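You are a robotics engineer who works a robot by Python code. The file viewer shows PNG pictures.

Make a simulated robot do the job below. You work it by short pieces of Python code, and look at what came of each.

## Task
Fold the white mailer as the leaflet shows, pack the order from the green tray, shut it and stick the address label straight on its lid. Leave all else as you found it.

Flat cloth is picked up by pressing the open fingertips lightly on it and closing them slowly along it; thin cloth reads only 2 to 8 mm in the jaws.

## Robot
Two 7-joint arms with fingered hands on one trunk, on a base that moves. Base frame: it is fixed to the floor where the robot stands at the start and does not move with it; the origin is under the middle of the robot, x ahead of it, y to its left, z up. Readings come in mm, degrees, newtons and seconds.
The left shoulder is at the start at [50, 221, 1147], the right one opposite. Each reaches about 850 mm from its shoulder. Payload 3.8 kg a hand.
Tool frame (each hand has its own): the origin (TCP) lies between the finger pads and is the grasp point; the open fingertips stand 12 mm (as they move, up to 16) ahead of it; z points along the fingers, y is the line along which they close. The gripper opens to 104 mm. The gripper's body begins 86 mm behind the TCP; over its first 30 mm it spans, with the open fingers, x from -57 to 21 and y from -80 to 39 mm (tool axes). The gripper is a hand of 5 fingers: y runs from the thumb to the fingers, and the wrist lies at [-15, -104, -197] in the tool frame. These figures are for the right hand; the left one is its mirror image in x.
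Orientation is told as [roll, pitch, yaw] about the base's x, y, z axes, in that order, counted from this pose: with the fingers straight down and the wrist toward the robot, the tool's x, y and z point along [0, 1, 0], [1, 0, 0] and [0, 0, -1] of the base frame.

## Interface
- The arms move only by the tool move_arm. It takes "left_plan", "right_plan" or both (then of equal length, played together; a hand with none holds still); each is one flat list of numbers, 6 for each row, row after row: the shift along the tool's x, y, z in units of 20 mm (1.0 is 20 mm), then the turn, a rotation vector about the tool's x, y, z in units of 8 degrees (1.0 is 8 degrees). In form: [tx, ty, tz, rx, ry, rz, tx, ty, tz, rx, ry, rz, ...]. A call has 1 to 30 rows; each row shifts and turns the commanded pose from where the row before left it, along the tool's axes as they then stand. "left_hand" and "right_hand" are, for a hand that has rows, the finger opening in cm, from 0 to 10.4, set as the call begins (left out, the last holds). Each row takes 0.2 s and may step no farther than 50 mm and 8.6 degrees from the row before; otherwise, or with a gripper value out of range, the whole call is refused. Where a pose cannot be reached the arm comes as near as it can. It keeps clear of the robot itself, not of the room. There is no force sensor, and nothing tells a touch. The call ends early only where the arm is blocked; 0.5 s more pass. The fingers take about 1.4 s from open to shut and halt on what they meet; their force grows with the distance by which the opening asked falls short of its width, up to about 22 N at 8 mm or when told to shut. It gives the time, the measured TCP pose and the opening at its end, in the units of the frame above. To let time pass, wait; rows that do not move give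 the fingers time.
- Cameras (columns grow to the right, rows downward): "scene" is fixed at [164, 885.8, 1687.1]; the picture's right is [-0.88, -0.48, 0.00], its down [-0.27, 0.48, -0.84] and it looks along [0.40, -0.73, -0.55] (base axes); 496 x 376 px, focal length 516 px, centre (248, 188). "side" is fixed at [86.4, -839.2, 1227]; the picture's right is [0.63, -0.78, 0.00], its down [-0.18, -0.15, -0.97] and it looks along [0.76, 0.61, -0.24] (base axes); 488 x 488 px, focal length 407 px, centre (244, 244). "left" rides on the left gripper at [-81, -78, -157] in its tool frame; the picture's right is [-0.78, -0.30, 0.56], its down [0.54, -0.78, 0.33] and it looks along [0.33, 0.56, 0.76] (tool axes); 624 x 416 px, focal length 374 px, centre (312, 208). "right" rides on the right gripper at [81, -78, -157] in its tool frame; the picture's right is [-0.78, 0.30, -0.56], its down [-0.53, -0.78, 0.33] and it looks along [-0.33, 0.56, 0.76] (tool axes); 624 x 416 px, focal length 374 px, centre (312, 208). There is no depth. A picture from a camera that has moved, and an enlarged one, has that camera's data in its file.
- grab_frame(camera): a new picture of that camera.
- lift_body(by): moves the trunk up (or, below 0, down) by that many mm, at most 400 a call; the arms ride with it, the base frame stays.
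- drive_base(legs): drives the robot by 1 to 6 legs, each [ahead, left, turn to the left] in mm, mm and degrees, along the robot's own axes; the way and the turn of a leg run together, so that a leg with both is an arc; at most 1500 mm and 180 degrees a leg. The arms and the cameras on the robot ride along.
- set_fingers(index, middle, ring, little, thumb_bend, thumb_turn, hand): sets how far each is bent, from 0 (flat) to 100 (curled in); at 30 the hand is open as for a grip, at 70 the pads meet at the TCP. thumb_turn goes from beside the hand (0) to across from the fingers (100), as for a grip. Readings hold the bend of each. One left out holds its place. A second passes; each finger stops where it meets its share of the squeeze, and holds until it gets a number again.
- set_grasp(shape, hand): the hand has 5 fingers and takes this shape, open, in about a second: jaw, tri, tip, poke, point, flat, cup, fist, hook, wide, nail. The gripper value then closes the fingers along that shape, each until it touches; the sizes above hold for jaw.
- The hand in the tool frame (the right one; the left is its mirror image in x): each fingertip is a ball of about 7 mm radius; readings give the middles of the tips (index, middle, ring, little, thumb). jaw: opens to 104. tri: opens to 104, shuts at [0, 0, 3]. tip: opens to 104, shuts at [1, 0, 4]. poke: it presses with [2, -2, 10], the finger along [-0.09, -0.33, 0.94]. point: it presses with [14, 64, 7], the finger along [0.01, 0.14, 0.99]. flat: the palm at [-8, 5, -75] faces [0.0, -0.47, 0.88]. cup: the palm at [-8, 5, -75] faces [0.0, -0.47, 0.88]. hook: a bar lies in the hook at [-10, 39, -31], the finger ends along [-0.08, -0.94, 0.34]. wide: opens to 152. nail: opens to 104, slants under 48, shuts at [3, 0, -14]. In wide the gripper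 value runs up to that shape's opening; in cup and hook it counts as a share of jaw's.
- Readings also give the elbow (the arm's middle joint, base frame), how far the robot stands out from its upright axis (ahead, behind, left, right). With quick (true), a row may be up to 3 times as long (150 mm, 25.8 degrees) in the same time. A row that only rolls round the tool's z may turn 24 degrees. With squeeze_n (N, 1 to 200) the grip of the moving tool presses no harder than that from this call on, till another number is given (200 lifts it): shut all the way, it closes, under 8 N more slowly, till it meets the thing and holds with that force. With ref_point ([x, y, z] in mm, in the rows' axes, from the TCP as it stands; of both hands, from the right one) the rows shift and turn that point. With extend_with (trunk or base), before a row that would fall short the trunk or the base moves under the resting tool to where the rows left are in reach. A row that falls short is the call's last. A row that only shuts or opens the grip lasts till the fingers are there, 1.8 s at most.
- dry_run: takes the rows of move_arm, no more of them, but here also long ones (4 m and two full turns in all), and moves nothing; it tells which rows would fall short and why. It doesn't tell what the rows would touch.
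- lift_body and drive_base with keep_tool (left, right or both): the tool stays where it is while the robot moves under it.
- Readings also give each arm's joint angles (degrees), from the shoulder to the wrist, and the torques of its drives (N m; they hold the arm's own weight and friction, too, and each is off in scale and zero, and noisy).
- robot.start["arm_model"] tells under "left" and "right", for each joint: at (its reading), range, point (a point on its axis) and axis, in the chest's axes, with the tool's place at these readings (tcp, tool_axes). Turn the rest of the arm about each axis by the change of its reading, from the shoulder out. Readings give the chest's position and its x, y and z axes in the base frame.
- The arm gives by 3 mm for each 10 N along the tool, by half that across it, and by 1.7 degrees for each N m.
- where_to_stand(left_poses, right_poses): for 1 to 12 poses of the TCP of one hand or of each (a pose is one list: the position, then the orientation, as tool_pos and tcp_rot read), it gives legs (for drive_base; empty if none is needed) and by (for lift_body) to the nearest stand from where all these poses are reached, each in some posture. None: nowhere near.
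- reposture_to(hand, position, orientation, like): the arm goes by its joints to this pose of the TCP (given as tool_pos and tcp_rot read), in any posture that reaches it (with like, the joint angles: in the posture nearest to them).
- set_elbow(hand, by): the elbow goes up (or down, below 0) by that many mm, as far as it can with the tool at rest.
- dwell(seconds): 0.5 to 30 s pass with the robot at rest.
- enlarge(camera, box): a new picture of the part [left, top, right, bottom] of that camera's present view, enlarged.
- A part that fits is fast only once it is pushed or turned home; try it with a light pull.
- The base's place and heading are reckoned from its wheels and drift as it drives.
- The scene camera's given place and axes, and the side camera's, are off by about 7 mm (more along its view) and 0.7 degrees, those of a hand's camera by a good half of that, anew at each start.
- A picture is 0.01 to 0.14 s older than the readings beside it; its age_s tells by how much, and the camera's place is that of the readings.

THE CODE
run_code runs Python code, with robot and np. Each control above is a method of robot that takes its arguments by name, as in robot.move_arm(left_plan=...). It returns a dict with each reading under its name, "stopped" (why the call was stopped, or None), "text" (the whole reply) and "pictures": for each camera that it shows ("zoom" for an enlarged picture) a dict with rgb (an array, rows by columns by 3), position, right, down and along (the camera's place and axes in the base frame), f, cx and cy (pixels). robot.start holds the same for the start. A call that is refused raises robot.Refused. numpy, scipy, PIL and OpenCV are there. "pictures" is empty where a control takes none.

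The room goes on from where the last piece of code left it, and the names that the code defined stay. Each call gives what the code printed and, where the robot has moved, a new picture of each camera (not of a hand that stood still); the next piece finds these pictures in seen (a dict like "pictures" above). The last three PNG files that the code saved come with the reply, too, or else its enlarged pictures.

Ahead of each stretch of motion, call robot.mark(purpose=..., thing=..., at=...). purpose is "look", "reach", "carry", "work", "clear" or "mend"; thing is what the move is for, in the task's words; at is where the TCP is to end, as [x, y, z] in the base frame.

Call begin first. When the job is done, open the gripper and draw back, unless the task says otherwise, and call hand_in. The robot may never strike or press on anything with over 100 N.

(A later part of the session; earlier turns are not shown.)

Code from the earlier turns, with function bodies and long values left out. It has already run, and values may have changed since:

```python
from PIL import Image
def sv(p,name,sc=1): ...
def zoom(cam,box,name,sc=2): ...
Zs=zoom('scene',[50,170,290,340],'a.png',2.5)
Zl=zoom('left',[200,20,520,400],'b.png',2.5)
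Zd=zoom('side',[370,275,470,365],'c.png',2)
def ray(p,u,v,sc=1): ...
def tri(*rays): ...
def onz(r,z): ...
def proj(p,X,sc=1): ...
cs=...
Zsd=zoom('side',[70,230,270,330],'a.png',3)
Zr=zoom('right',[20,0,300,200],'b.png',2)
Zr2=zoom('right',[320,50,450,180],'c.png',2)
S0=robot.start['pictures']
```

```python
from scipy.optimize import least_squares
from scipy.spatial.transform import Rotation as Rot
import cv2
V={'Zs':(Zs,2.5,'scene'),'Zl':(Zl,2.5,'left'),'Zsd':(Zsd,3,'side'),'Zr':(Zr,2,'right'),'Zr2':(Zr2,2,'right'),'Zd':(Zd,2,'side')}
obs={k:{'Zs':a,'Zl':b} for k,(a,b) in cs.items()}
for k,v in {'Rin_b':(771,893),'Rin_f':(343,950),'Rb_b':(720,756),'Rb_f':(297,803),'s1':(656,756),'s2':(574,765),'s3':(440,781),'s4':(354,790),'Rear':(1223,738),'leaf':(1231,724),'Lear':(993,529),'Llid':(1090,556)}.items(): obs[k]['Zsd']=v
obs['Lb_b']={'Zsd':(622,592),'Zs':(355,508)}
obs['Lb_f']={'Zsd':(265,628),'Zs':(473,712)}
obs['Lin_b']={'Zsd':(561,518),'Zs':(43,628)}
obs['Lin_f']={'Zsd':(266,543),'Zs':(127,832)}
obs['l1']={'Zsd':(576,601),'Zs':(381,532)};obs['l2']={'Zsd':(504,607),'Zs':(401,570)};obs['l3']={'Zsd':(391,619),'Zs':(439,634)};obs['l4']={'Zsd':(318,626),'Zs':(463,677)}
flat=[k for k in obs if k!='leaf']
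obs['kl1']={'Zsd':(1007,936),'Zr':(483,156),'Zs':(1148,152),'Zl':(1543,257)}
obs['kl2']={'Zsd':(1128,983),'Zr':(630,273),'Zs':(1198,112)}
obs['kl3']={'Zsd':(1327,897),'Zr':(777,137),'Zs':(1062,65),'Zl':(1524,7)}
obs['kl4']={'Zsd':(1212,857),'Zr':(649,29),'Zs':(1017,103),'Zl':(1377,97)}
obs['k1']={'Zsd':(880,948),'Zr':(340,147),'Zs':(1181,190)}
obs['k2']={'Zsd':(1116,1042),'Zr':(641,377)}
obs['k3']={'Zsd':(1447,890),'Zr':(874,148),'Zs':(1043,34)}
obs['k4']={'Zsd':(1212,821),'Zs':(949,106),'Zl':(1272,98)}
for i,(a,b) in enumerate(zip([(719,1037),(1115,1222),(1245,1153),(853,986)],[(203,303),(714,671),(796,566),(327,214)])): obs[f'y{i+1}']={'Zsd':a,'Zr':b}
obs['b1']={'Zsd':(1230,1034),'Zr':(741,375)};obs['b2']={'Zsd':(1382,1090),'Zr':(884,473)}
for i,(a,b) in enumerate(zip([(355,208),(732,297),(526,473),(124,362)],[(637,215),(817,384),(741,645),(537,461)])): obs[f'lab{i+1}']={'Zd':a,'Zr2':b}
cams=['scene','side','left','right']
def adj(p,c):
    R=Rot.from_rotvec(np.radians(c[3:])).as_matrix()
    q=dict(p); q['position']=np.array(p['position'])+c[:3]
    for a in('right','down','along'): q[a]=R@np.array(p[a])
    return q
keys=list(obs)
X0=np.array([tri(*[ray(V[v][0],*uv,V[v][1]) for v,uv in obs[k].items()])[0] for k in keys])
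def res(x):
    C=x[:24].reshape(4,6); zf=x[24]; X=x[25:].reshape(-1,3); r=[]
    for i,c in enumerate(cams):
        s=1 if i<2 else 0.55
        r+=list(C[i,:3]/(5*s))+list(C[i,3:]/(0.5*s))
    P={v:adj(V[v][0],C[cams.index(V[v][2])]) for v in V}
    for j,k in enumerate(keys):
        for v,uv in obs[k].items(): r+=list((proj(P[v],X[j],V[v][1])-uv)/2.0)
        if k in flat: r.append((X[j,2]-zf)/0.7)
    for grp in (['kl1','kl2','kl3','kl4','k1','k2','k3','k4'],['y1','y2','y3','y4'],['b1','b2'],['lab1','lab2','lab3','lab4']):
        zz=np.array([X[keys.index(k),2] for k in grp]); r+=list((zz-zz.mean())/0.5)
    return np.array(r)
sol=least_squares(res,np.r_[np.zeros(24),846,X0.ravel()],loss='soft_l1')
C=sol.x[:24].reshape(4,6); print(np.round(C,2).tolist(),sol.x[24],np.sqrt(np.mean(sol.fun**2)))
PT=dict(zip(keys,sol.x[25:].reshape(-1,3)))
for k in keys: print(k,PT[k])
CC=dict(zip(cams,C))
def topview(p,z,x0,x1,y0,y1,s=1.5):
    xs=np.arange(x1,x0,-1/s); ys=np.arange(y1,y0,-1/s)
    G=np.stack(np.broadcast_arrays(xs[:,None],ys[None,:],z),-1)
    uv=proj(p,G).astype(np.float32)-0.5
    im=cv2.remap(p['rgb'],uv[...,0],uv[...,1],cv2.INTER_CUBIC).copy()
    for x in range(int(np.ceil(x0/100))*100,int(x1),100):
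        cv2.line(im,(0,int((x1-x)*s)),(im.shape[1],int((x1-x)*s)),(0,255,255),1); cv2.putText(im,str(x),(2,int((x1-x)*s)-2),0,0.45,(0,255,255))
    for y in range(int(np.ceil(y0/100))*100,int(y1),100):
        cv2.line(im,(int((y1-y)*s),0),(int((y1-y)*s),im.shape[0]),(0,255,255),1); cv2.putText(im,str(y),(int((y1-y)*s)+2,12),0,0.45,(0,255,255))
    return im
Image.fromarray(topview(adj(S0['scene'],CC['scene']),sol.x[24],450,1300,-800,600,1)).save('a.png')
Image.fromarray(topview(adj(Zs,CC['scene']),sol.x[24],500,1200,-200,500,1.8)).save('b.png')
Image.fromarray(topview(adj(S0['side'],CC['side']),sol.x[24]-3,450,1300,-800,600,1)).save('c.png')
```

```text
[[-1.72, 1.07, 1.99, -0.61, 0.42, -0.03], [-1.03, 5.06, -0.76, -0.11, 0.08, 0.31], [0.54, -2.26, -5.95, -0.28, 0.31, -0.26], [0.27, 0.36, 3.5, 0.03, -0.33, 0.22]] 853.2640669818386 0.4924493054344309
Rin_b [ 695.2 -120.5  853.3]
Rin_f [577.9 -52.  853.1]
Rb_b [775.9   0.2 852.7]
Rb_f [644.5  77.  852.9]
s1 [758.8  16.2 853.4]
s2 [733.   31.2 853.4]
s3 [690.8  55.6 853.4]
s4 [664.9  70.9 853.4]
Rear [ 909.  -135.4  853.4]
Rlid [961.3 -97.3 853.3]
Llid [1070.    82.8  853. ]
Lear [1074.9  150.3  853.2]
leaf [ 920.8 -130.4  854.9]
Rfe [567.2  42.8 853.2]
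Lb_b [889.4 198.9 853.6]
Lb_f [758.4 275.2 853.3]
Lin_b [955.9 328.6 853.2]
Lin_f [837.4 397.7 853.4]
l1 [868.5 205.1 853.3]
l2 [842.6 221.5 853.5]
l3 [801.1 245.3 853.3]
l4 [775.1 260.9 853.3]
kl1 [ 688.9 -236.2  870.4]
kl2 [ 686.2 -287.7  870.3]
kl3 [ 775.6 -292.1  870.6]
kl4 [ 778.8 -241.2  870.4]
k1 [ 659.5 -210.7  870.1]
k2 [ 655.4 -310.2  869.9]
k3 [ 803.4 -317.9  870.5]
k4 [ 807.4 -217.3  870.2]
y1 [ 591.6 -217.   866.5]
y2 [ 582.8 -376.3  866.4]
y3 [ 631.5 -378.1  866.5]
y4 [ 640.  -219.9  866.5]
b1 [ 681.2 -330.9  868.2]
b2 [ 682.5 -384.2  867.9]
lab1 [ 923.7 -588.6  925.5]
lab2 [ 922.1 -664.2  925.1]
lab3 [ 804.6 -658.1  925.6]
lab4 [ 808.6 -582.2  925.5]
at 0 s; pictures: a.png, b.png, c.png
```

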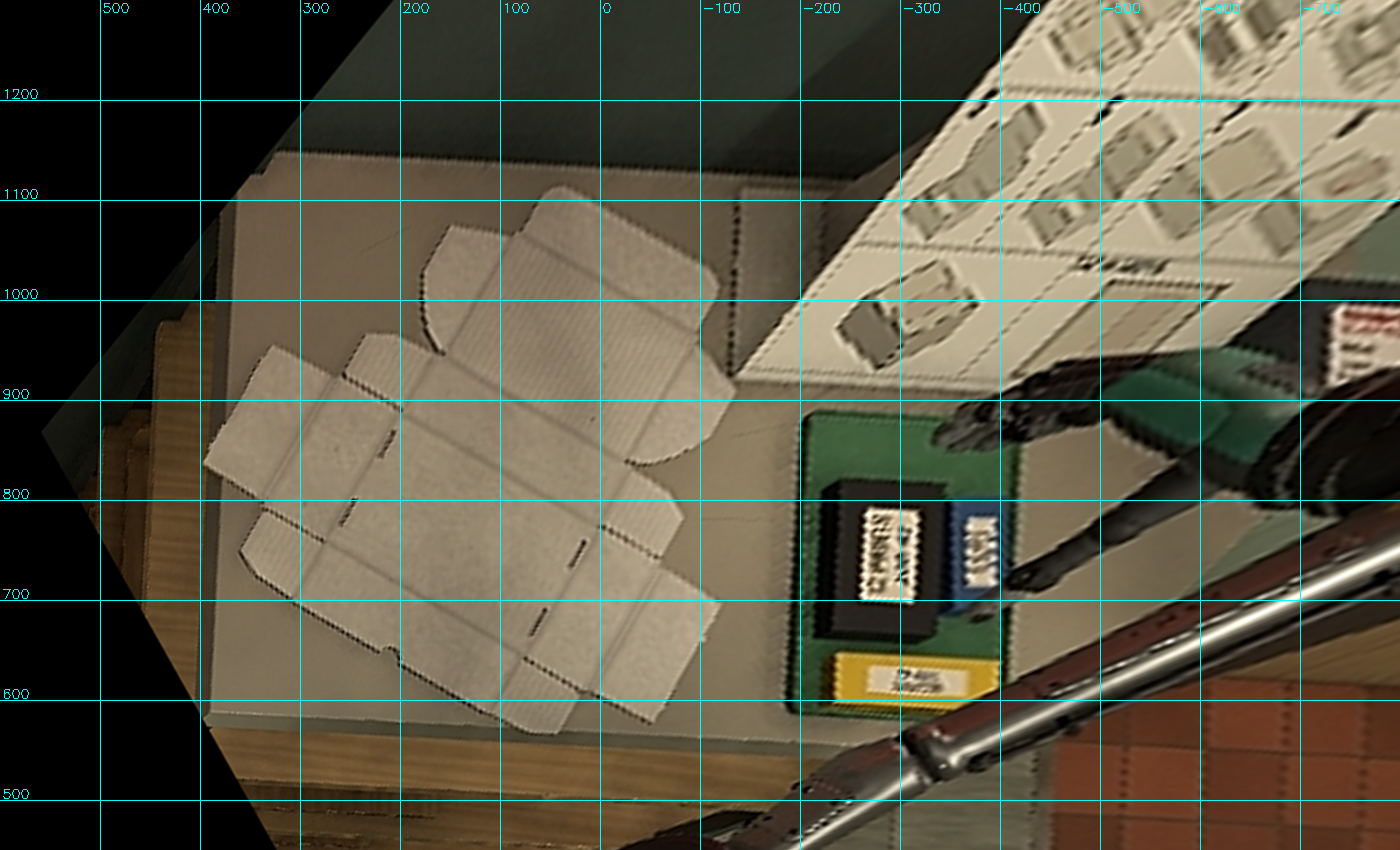

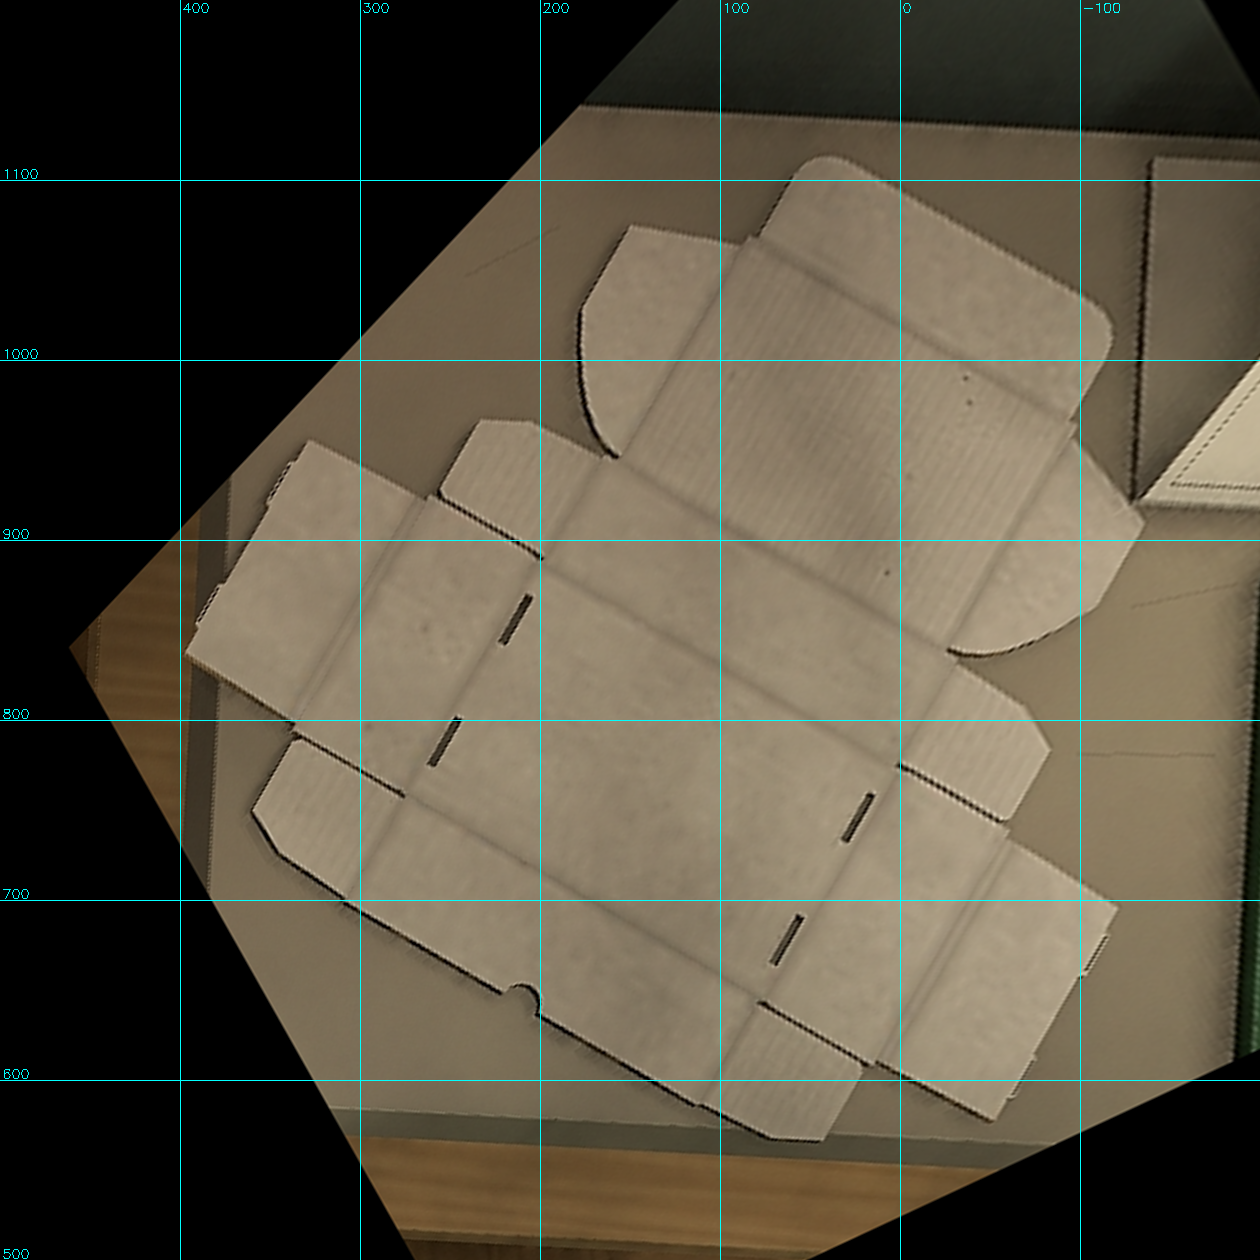

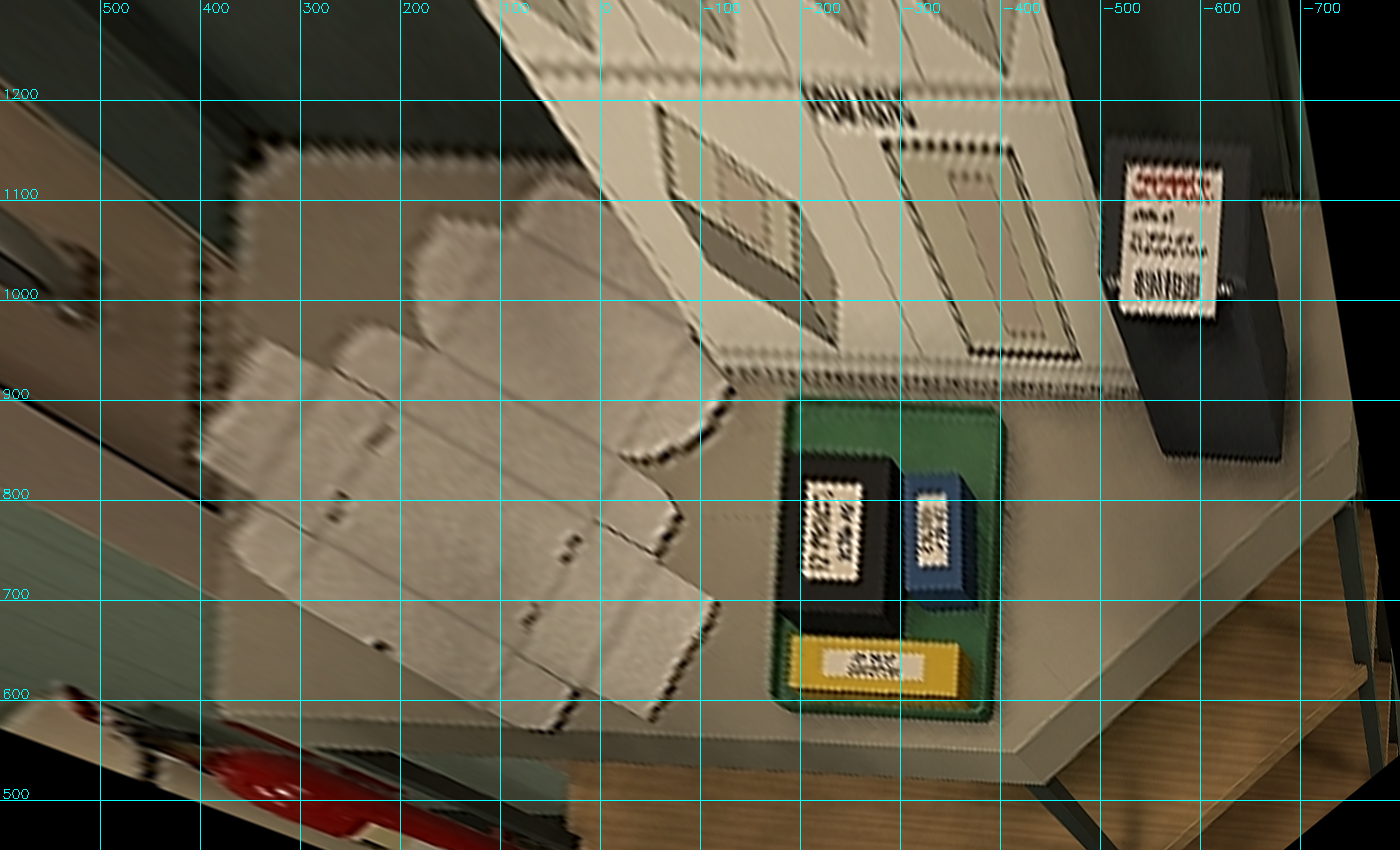

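```python
def Rz(a): return Rot.from_euler('z',a,degrees=True).as_matrix()
def rect(p,org,ang,z,u0,u1,v0,v1,s=2.5,step=50):
    us=np.arange(u1,u0,-1/s); vs=np.arange(v1,v0,-1/s)
    G=np.stack(np.broadcast_arrays(us[:,None],vs[None,:],0.),-1)@Rz(ang).T+np.array([org[0],org[1],z])
    uv=proj(p,G).astype(np.float32)-0.5
    im=cv2.remap(p['rgb'],uv[...,0],uv[...,1],cv2.INTER_CUBIC).copy()
    ov=im.copy()
    for x in range(int(np.ceil(u0/step))*step,int(u1),step):
        cv2.line(ov,(0,int((u1-x)*s)),(im.shape[1],int((u1-x)*s)),(0,255,255),1); cv2.putText(im,str(x),(2,int((u1-x)*s)-2),0,0.45,(0,255,255))
    for y in range(int(np.ceil(v0/step))*step,int(v1),step):
        cv2.line(ov,(int((v1-y)*s),0),(int((v1-y)*s),im.shape[0]),(0,255,255),1); cv2.putText(im,str(y),(int((v1-y)*s)+2,12),0,0.45,(0,255,255))
    return cv2.addWeighted(im,0.75,ov,0.25,0)
O0=np.array([767.05,137.8]);A0=-30.1
Image.fromarray(rect(adj(Zs,CC['scene']),O0,A0,853.3,-160,380,-280,280)).save('a.png')
z1=robot.enlarge(camera='left',box=[340,130,520,380])['pictures']['zoom']
Image.fromarray(rect(adj(z1,CC['left']),O0,A0,853.3,-160,160,-280,-80,4.5,10)).save('b.png')
z2=robot.enlarge(camera='scene',box=[52,262,135,330])['pictures']['zoom']; sv(z2,'c.png',2.5)
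for k in flat: print(k,Rz(-A0)[:2,:2]@(PT[k][:2]-O0))
```

```text
Rin_b [  67.4 -259.5]
Rin_f [ -68.5 -259.1]
Rb_b [  76.7 -114.6]
Rb_f [ -75.5 -114.1]
s1 [  53.8 -109.4]
s2 [  24.  -109.3]
s3 [ -24.7 -109.4]
s4 [ -54.9 -109.1]
Rear [ 259.9 -165.2]
Rlid [ 286. -106.]
Llid [289.6 104.3]
Lear [260.  165.2]
Rfe [-125.3 -182.4]
Lb_b [ 75.2 114.2]
Lb_f [-76.4 114.5]
Lin_b [ 67.7 259.8]
Lin_f [-69.5 260.1]
l1 [ 54.  109.1]
l2 [ 23.4 110.3]
l3 [-24.5 110.1]
l4 [-54.8 110.5]
at 0 s; pictures: a.png, b.png, c.png
```

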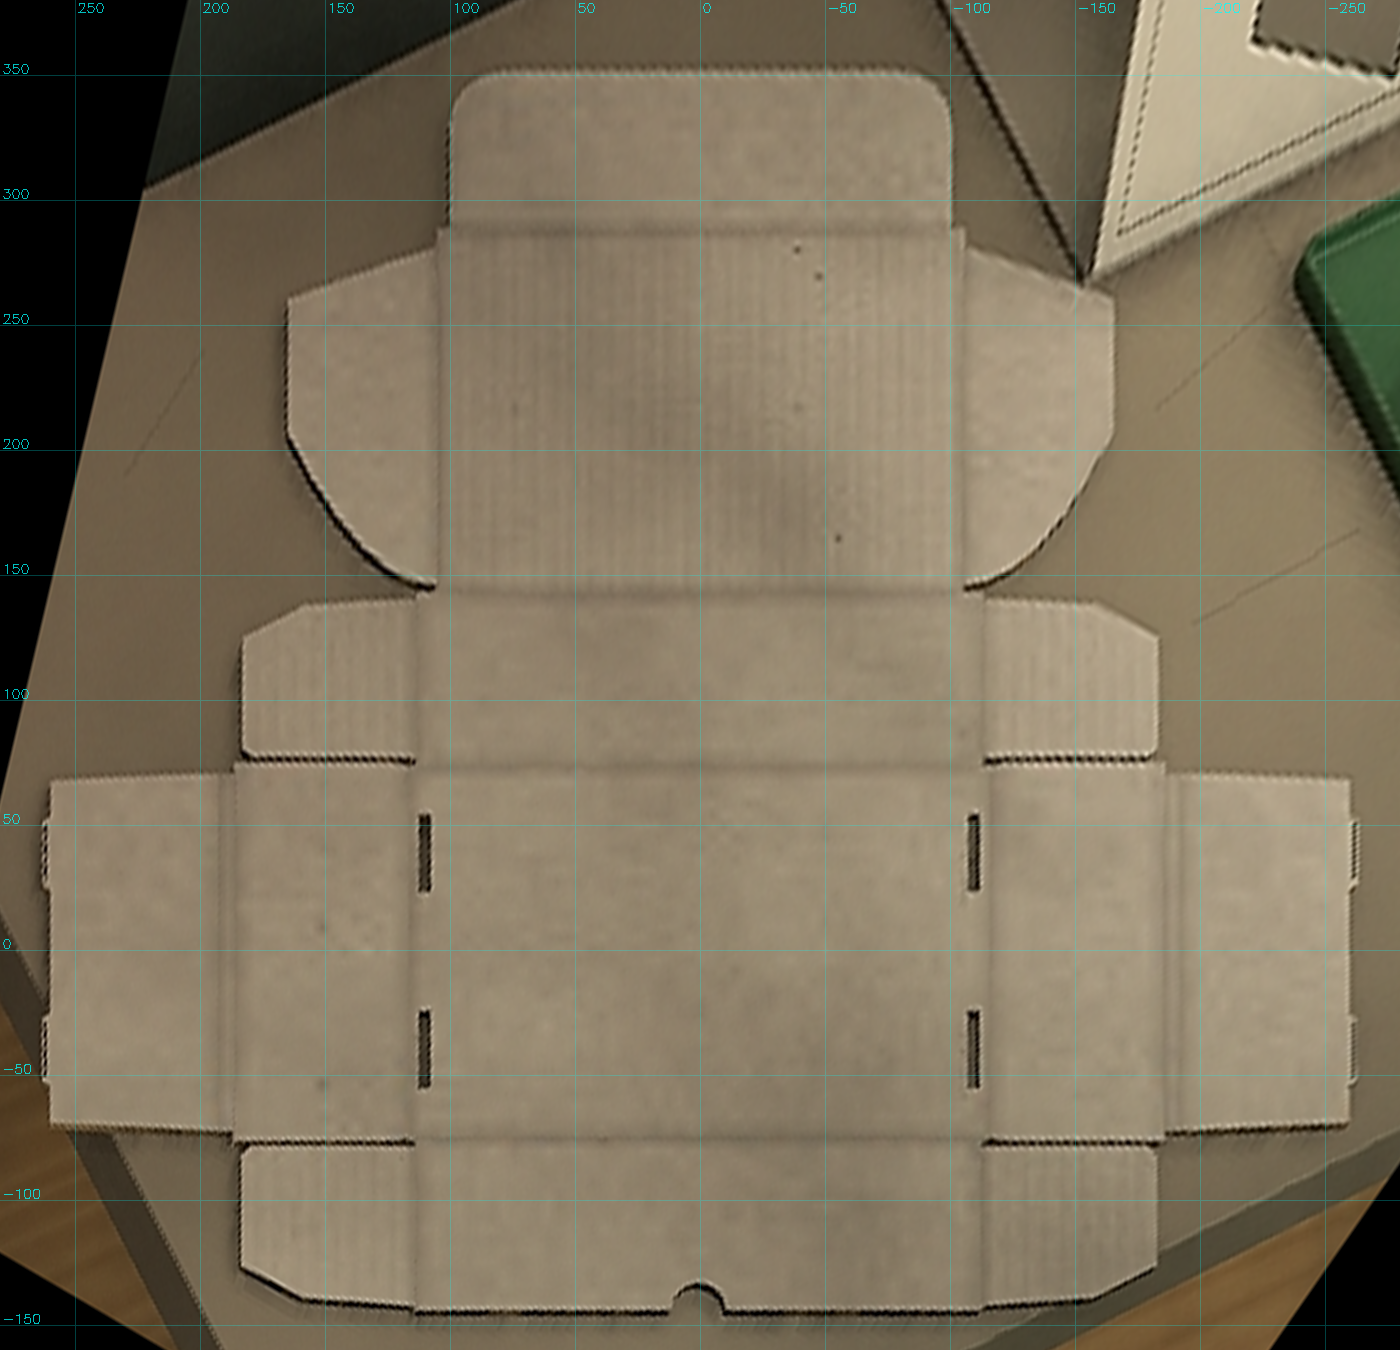

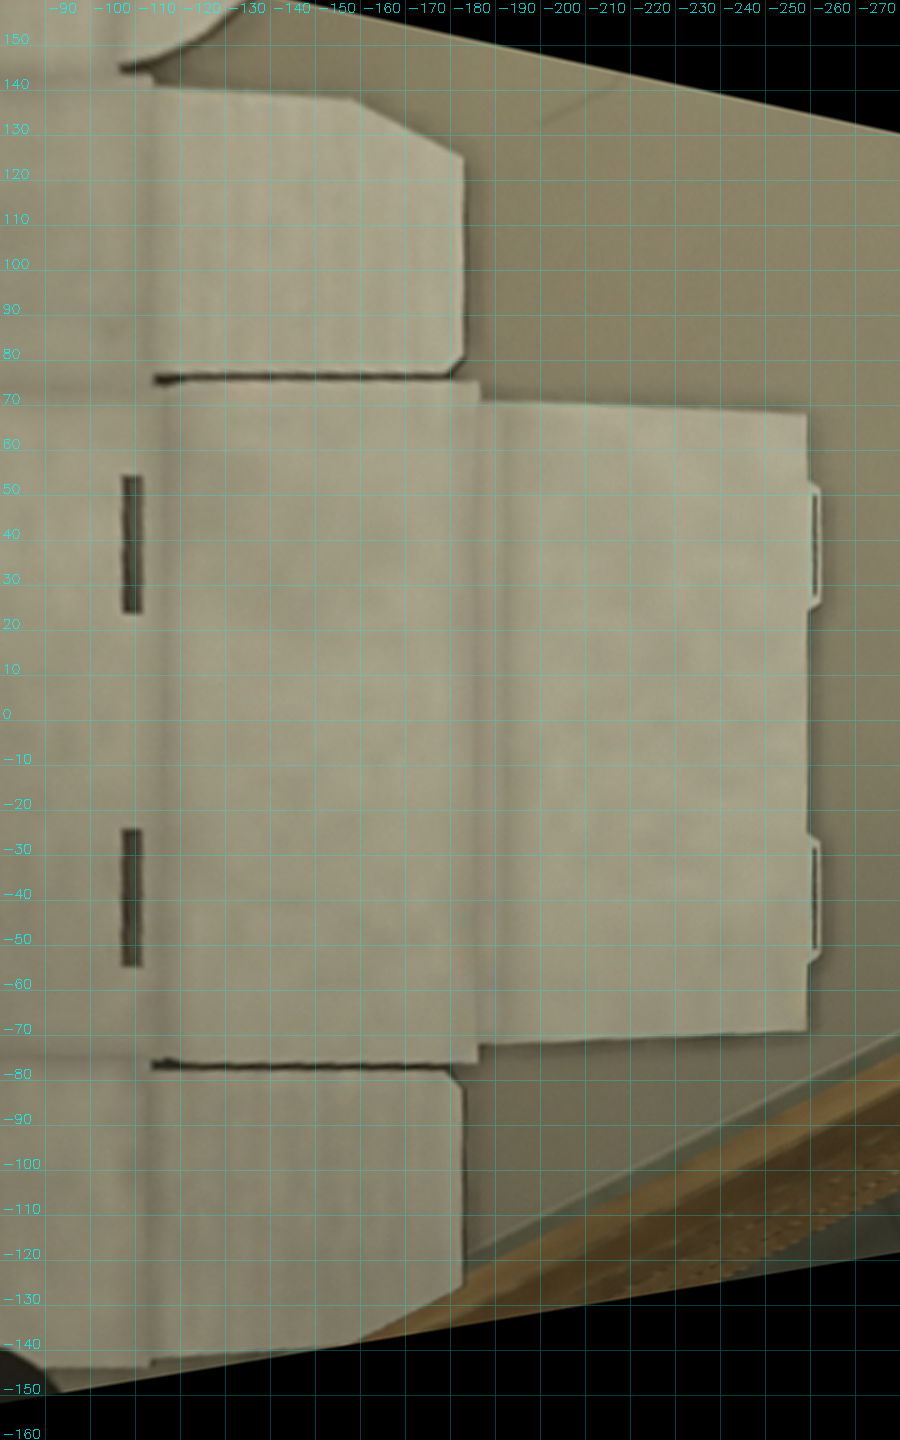

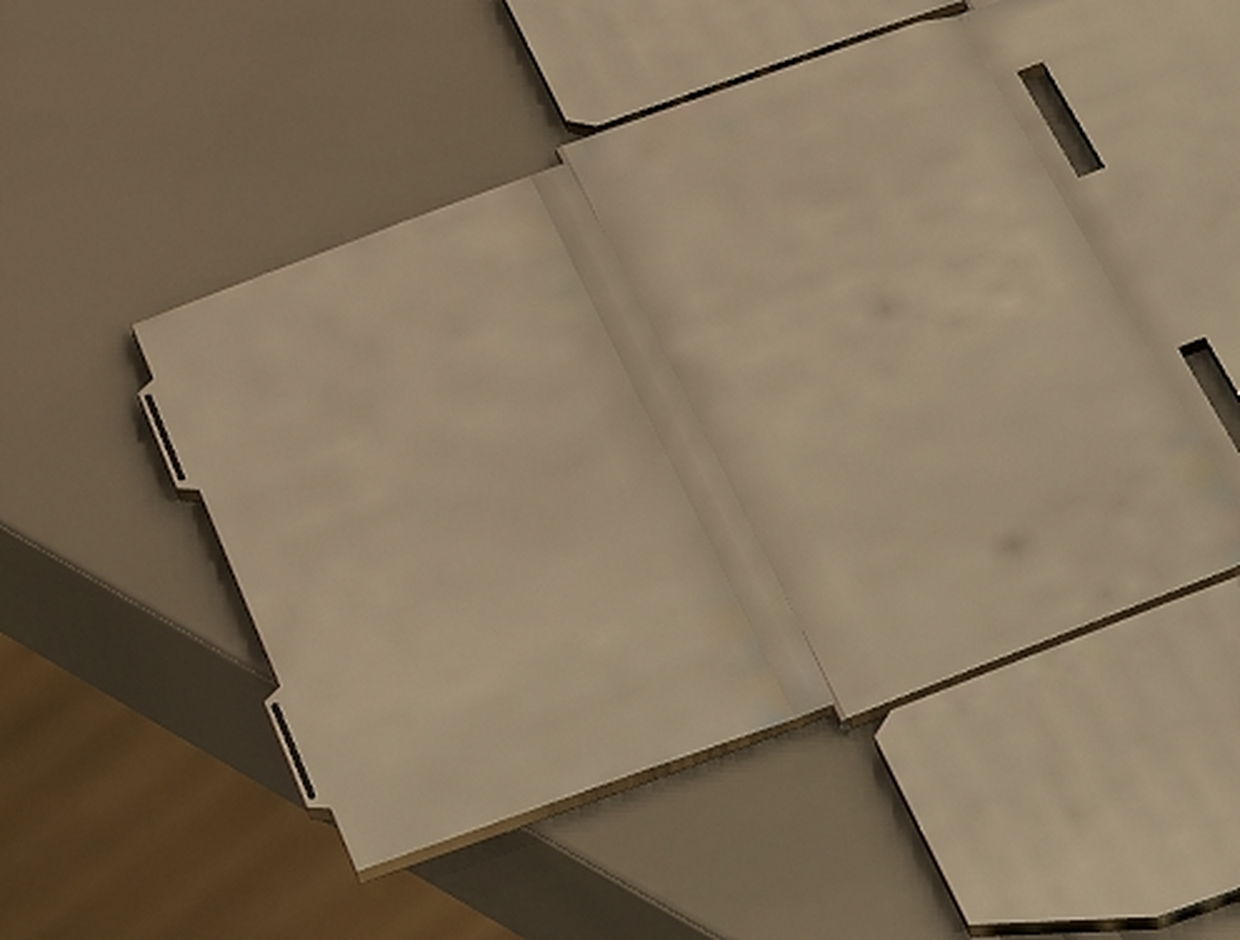

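```python
zoom('side',[180,160,262,242],'a.png',2)
zoom('side',[90,170,172,252],'b.png',2)
zoom('scene',[225,110,308,180],'c.png',2.4)
```

```text
at 0 s; pictures: a.png, b.png, c.png
```

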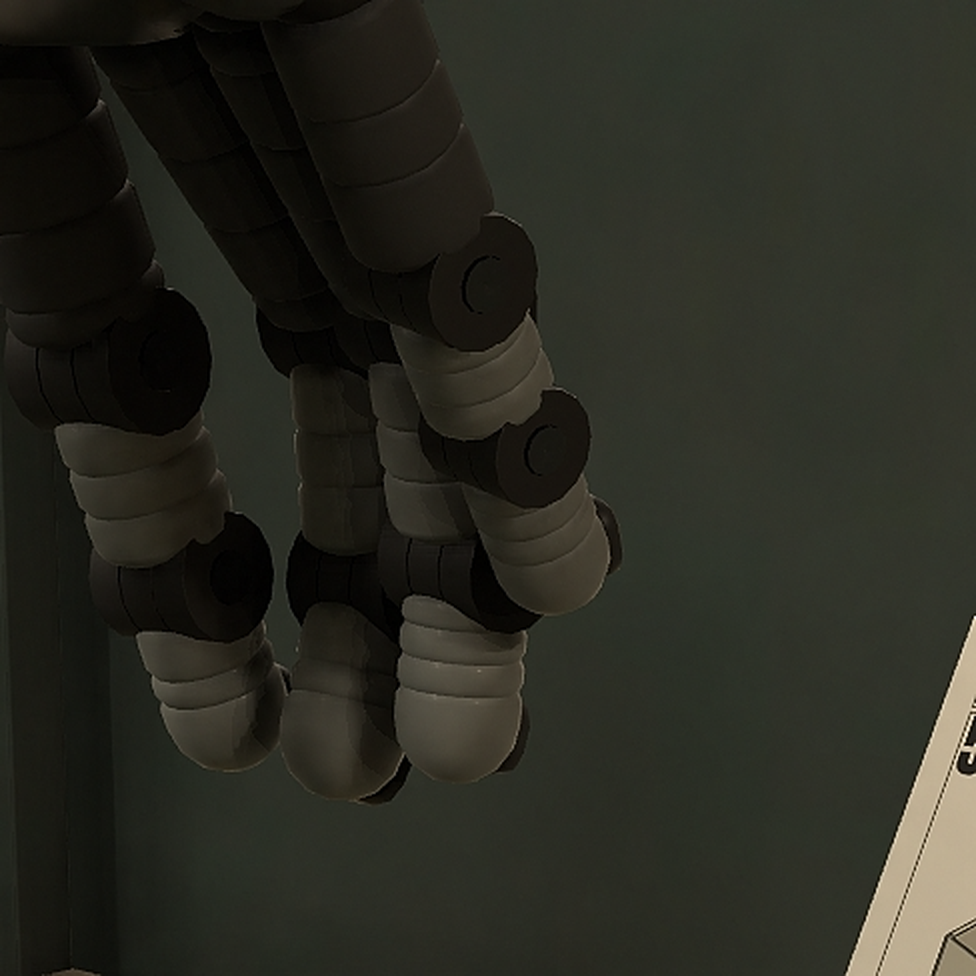

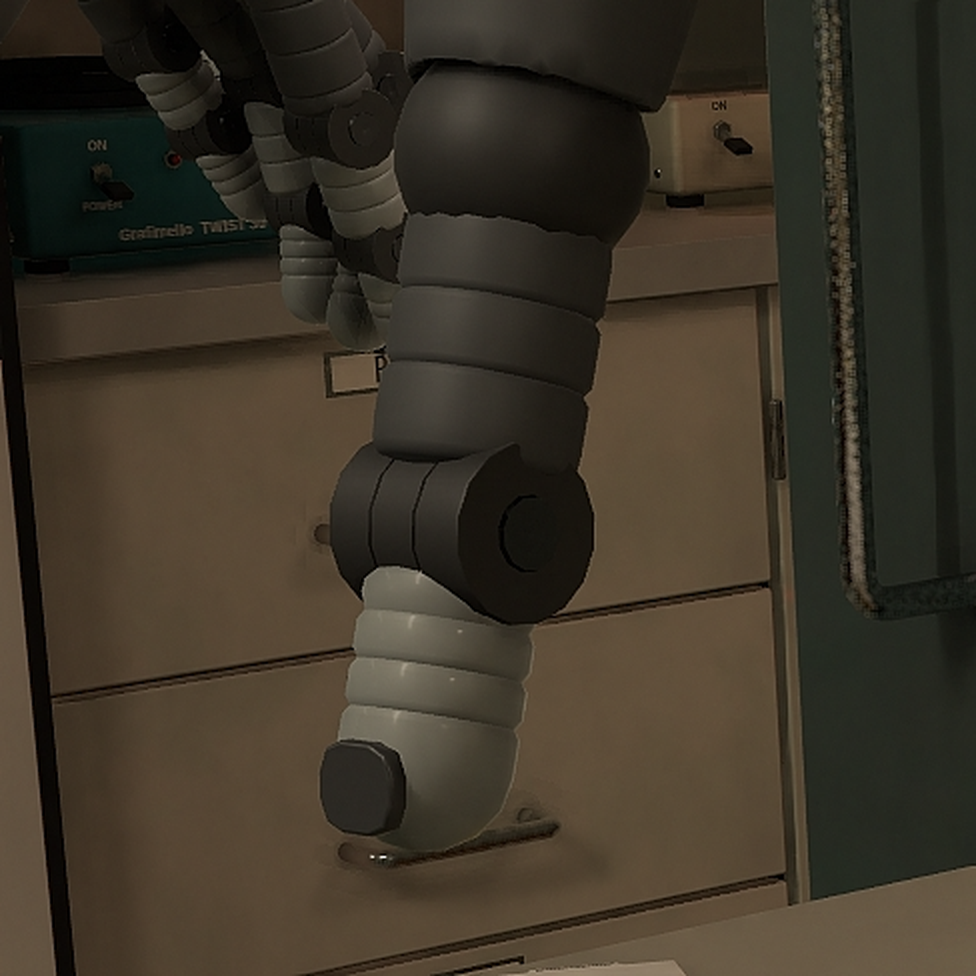

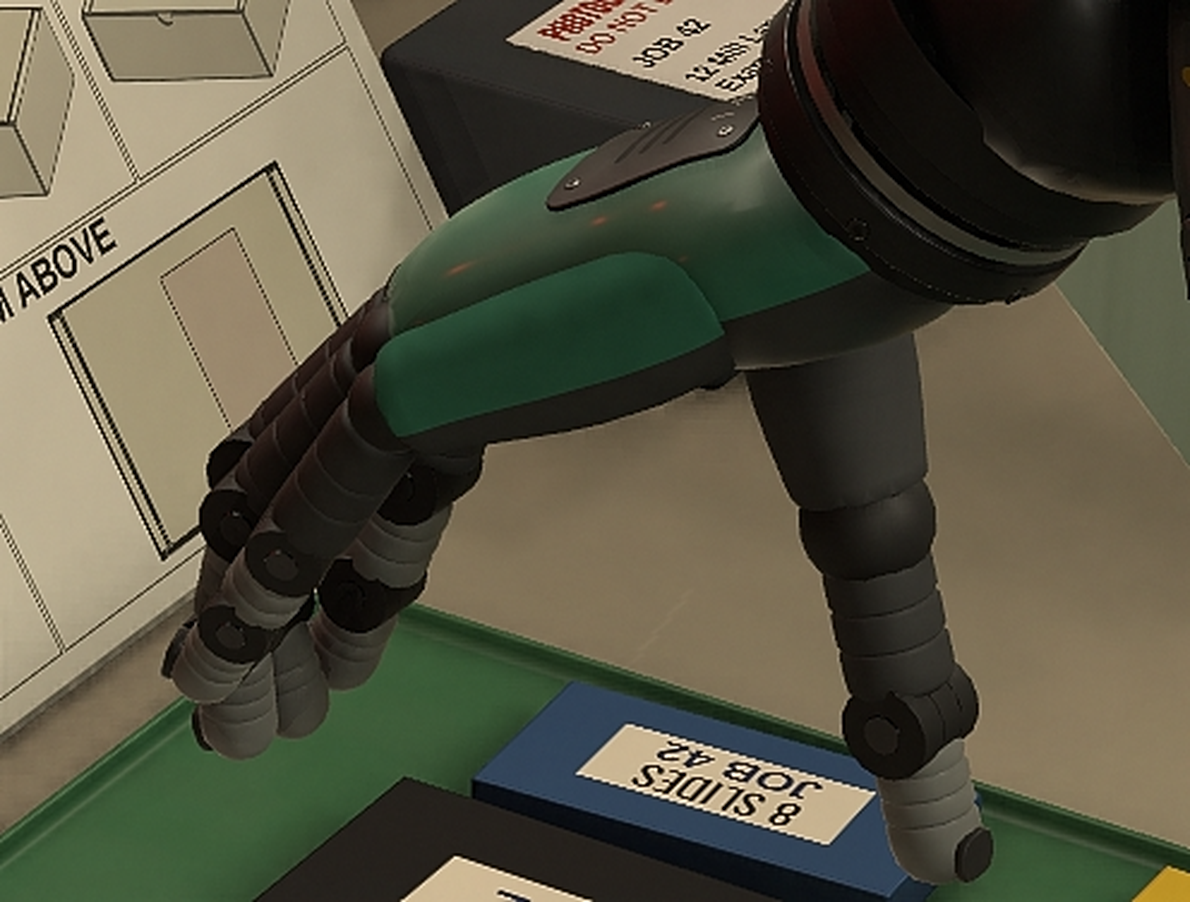

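```python
sv(S0['side'],'a.png',2.5); sv(S0['scene'],'b.png',2.5)
zoom('left',[180,140,310,240],'c.png',2)
```

```text
at 0 s; pictures: a.png, b.png, c.png
```

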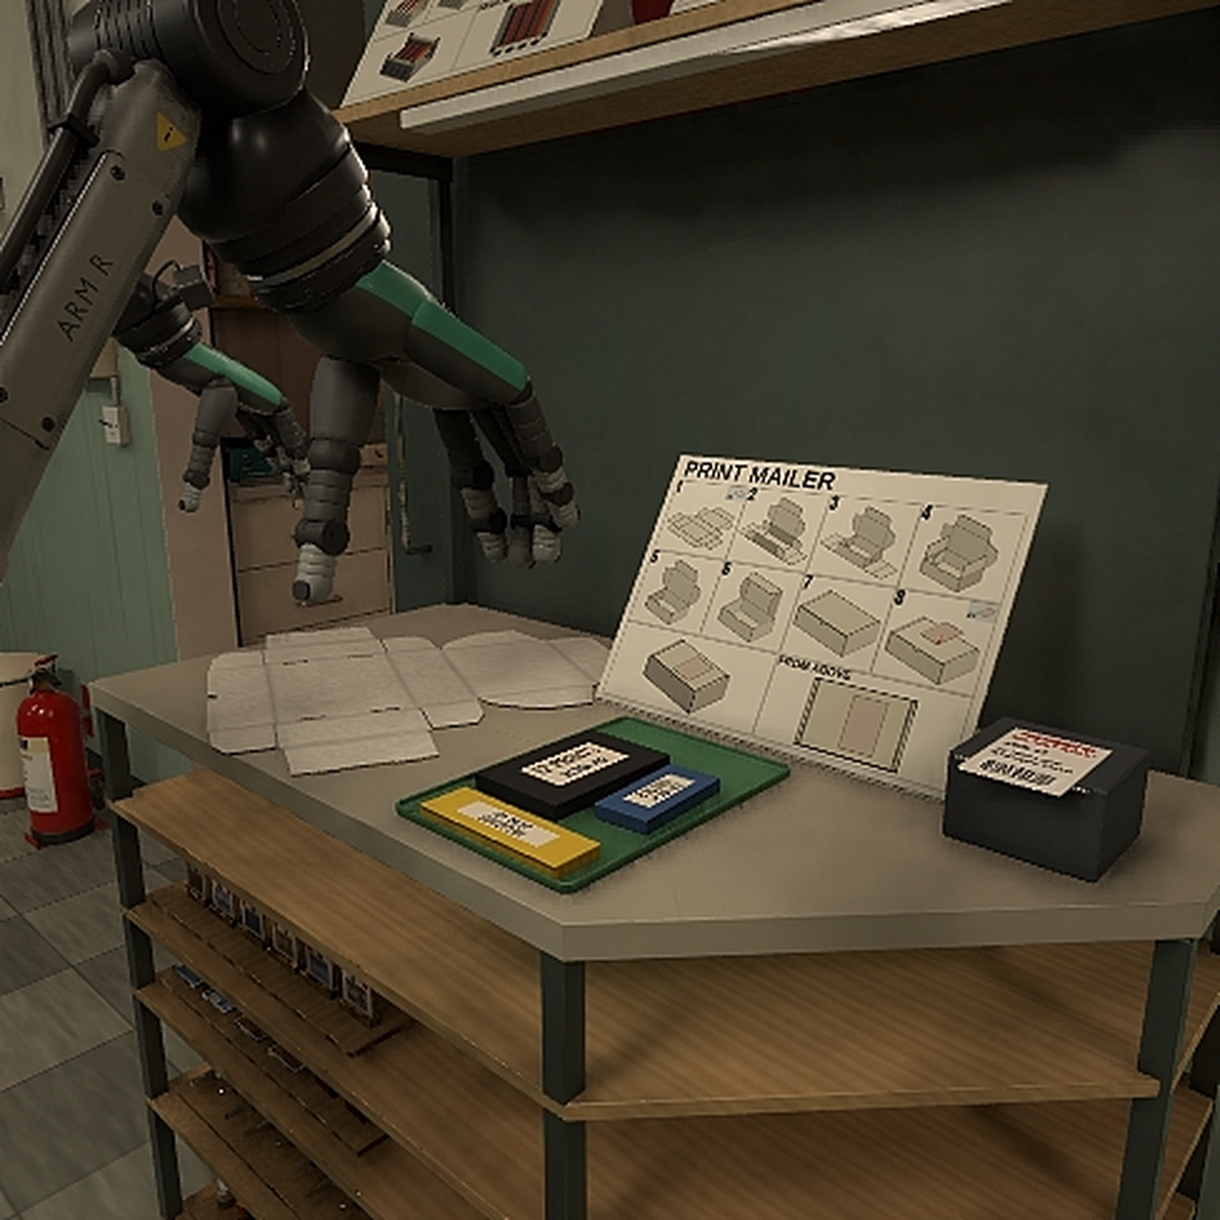

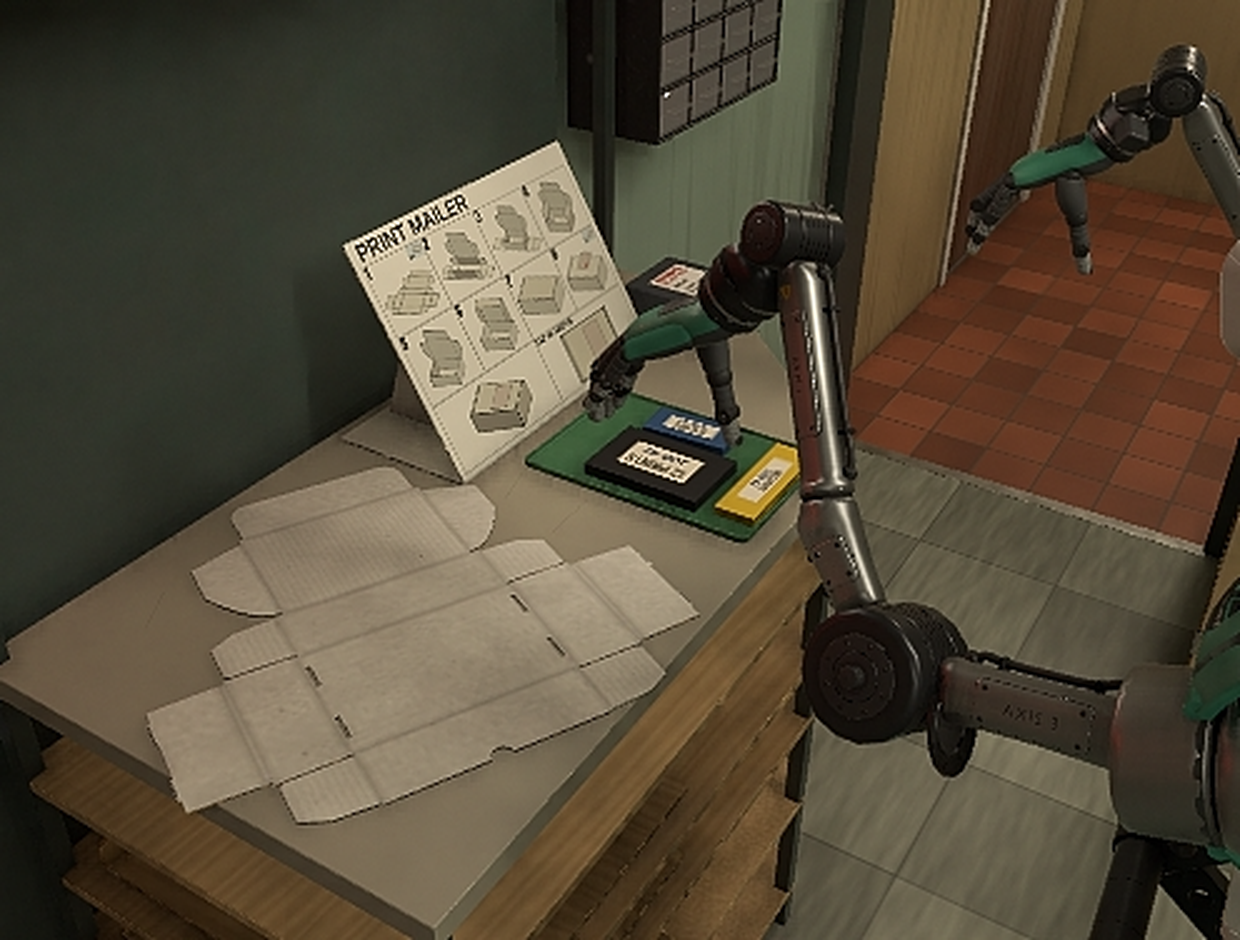

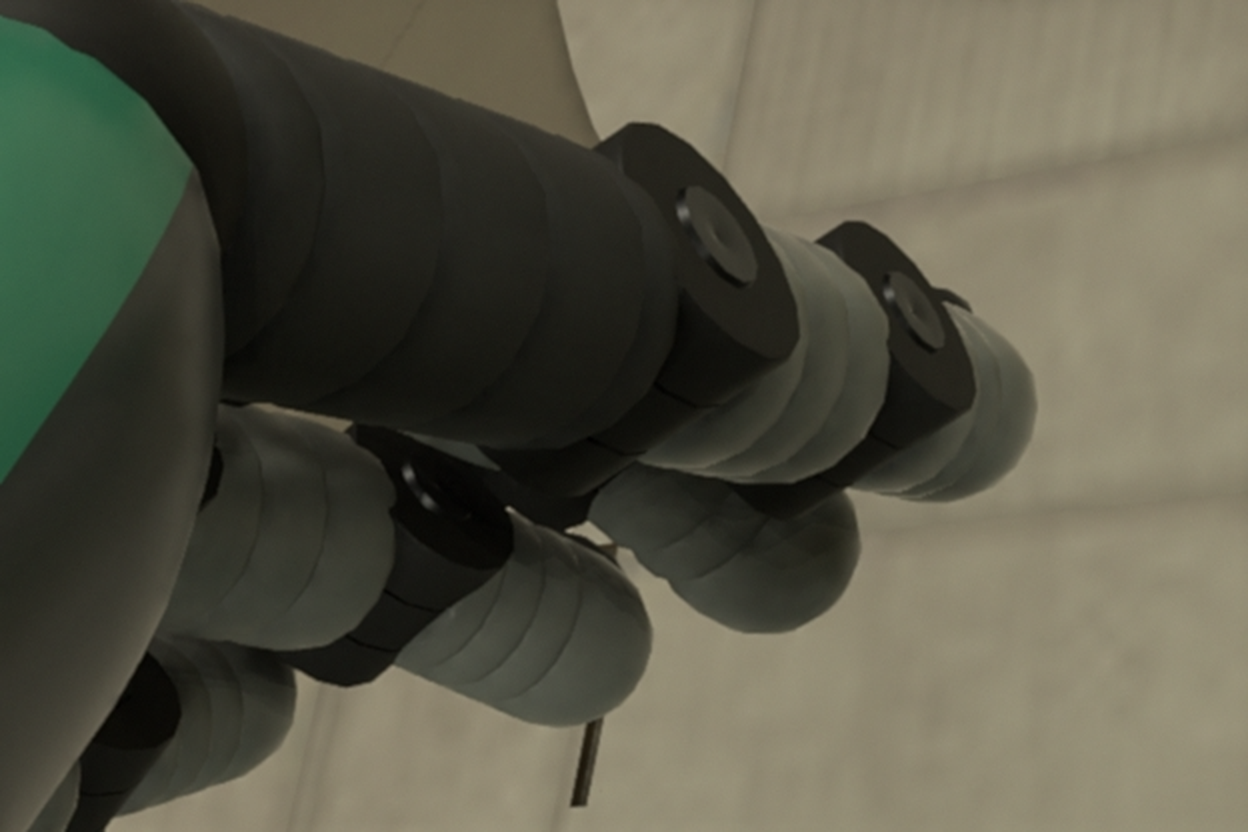

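```python
R0=np.array([[0,1,0],[1,0,0],[0,0,-1.]]).T
def rpy(r,p,y): return Rot.from_euler('xyz',[r,p,y],degrees=True).as_matrix()@R0
def torpy(R): return Rot.from_matrix(R@R0.T).as_euler('xyz',degrees=True)
def Rax(ax,a): 
    ax=np.array(ax,float); return Rot.from_rotvec(ax/np.linalg.norm(ax)*np.radians(a)).as_matrix()
AM=robot.start['arm_model']
def fk(h,q,chest):
    m=AM[h]; cp,cR=chest; R=np.eye(3); t=np.zeros(3); pts=[]
    for i in range(7):
        p=np.array(m['point'][i]); pts.append(R@p+t)
        Ri=Rax(m['axis'][i],q[i]-m['at'][i]); t=R@(p-Ri@p)+t; R=R@Ri
    return cp+cR@(R@np.array(m['tcp'])+t), cR@R@np.array(m['tool_axes']).T, np.array([cp+cR@p for p in pts])
def chest_of(r): return np.array(r['chest position']),np.array(r['chest axes']).T
def ik(h,p,R,chest,q0=None,w=0.02):
    m=AM[h]; lo,hi=np.array(m['range']).T
    q0=np.array(m['at'] if q0 is None else q0,float)
    def f(q):
        a,b,_=fk(h,q,chest)
        return np.r_[a-p,Rot.from_matrix(b@R.T).as_rotvec()*300,(q-q0)*w]
    s=least_squares(f,np.clip(q0,lo+3,hi-3),bounds=(lo+2,hi-2),max_nfev=80)
    return s.x,np.linalg.norm(s.fun[:6]),fk(h,s.x,chest)[2]
ch0=chest_of(robot.start)
for h in('left','right'):
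    a,b,pts=fk(h,robot.start[h+'_joint angles'],ch0); print(a,torpy(b)); print(pts, (pts[5]-a)@b)
Pc=adj(S0['scene'],CC['scene']); Pd=adj(S0['side'],CC['side'])
print('front-left corner',tri(ray(Pc,434,933,2.5),ray(Pd,88,683,2.5)))
for uv in [(434,933),(0,678),(800,520)]: print(onz(ray(Pc,*uv,2.5),850))
Zsa=adj(Zs,CC['scene'])
for uv in [(0,703),(403,938),(785,938),(1238,394)]: print('edge',onz(ray(Zsa,*uv,2.5),850))
print('chamfer',onz(ray(Pd,565,925,2.5),850),onz(ray(Pd,1205,900,2.5),850))
o,d=ray(Pd,455,157,2.5); print('shelf back',o+d*(1145-o[0])/d[0])
o,d=ray(Pd,340,120,2.5); print('shelf front',o+d*(365-o[1])/d[1])
o,d=ray(Pd,402,125,2.5); print('lamp',[o+d*(y-o[1])/d[1] for y in(100,200)])
print('leaflet top',tri(ray(Pc,342,242,2.5),ray(Pd,681,455,2.5)),tri(ray(Pc,557,141,2.5),ray(Pd,1047,484,2.5)))
```

```text
[ 595.7   -1.2 1105.1] [0.1 0.  0.1]
[[  49.8  152.4 1146.2]
 [  49.8  221.5 1146.2]
 [ 131.5  213.3 1115.5]
 [ 329.7  179.8 1068.4]
 [ 399.   126.4 1133.5]
 [ 491.2   13.5 1302.3]
 [ 524.3   13.5 1258.4]] [  15.  -104.5 -197.2]
[ 402.  -460.  1131.2] [ 0. -0.  0.]
[[  49.8 -151.7 1146.2]
 [  49.8 -220.7 1146.3]
 [  58.6 -302.5 1116. ]
 [  98.8 -499.1 1066.8]
 [ 169.1 -510.3 1149.4]
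 [ 297.5 -475.1 1328.3]
 [ 330.6 -475.1 1284.4]] [ -15.1 -104.4 -197.2]
front-left corner (array([589.9, 389.5, 847.4]), [0.546753281790169, 0.5467532817900965])
[588.  391.3 850. ]
[1115.3  359.2  850. ]
[ 553.5 -263.7  850. ]
edge [940.6 368.8 850. ]
edge [707.2 382.5 850. ]
edge [577.  308.9 850. ]
edge [566.6 -88.7 850. ]
chamfer [ 549.1 -415.3  850. ] [ 864.7 -748.   850. ]
shelf back [1145.   316.  1503.2]
shelf front [ 988.   365.  1532.2]
lamp [array([ 870. ,  100. , 1472.9]), array([ 954. ,  200. , 1499.3])]
leaflet top (array([1070.9, -137. , 1119. ]), [2.4997574306477635, 2.4997574306473282]) (array([1048.5, -557.5, 1117.3]), [0.7385903617706808, 0.7385903617708781])
at 0 s; pictures: none, as the robot has not moved
```

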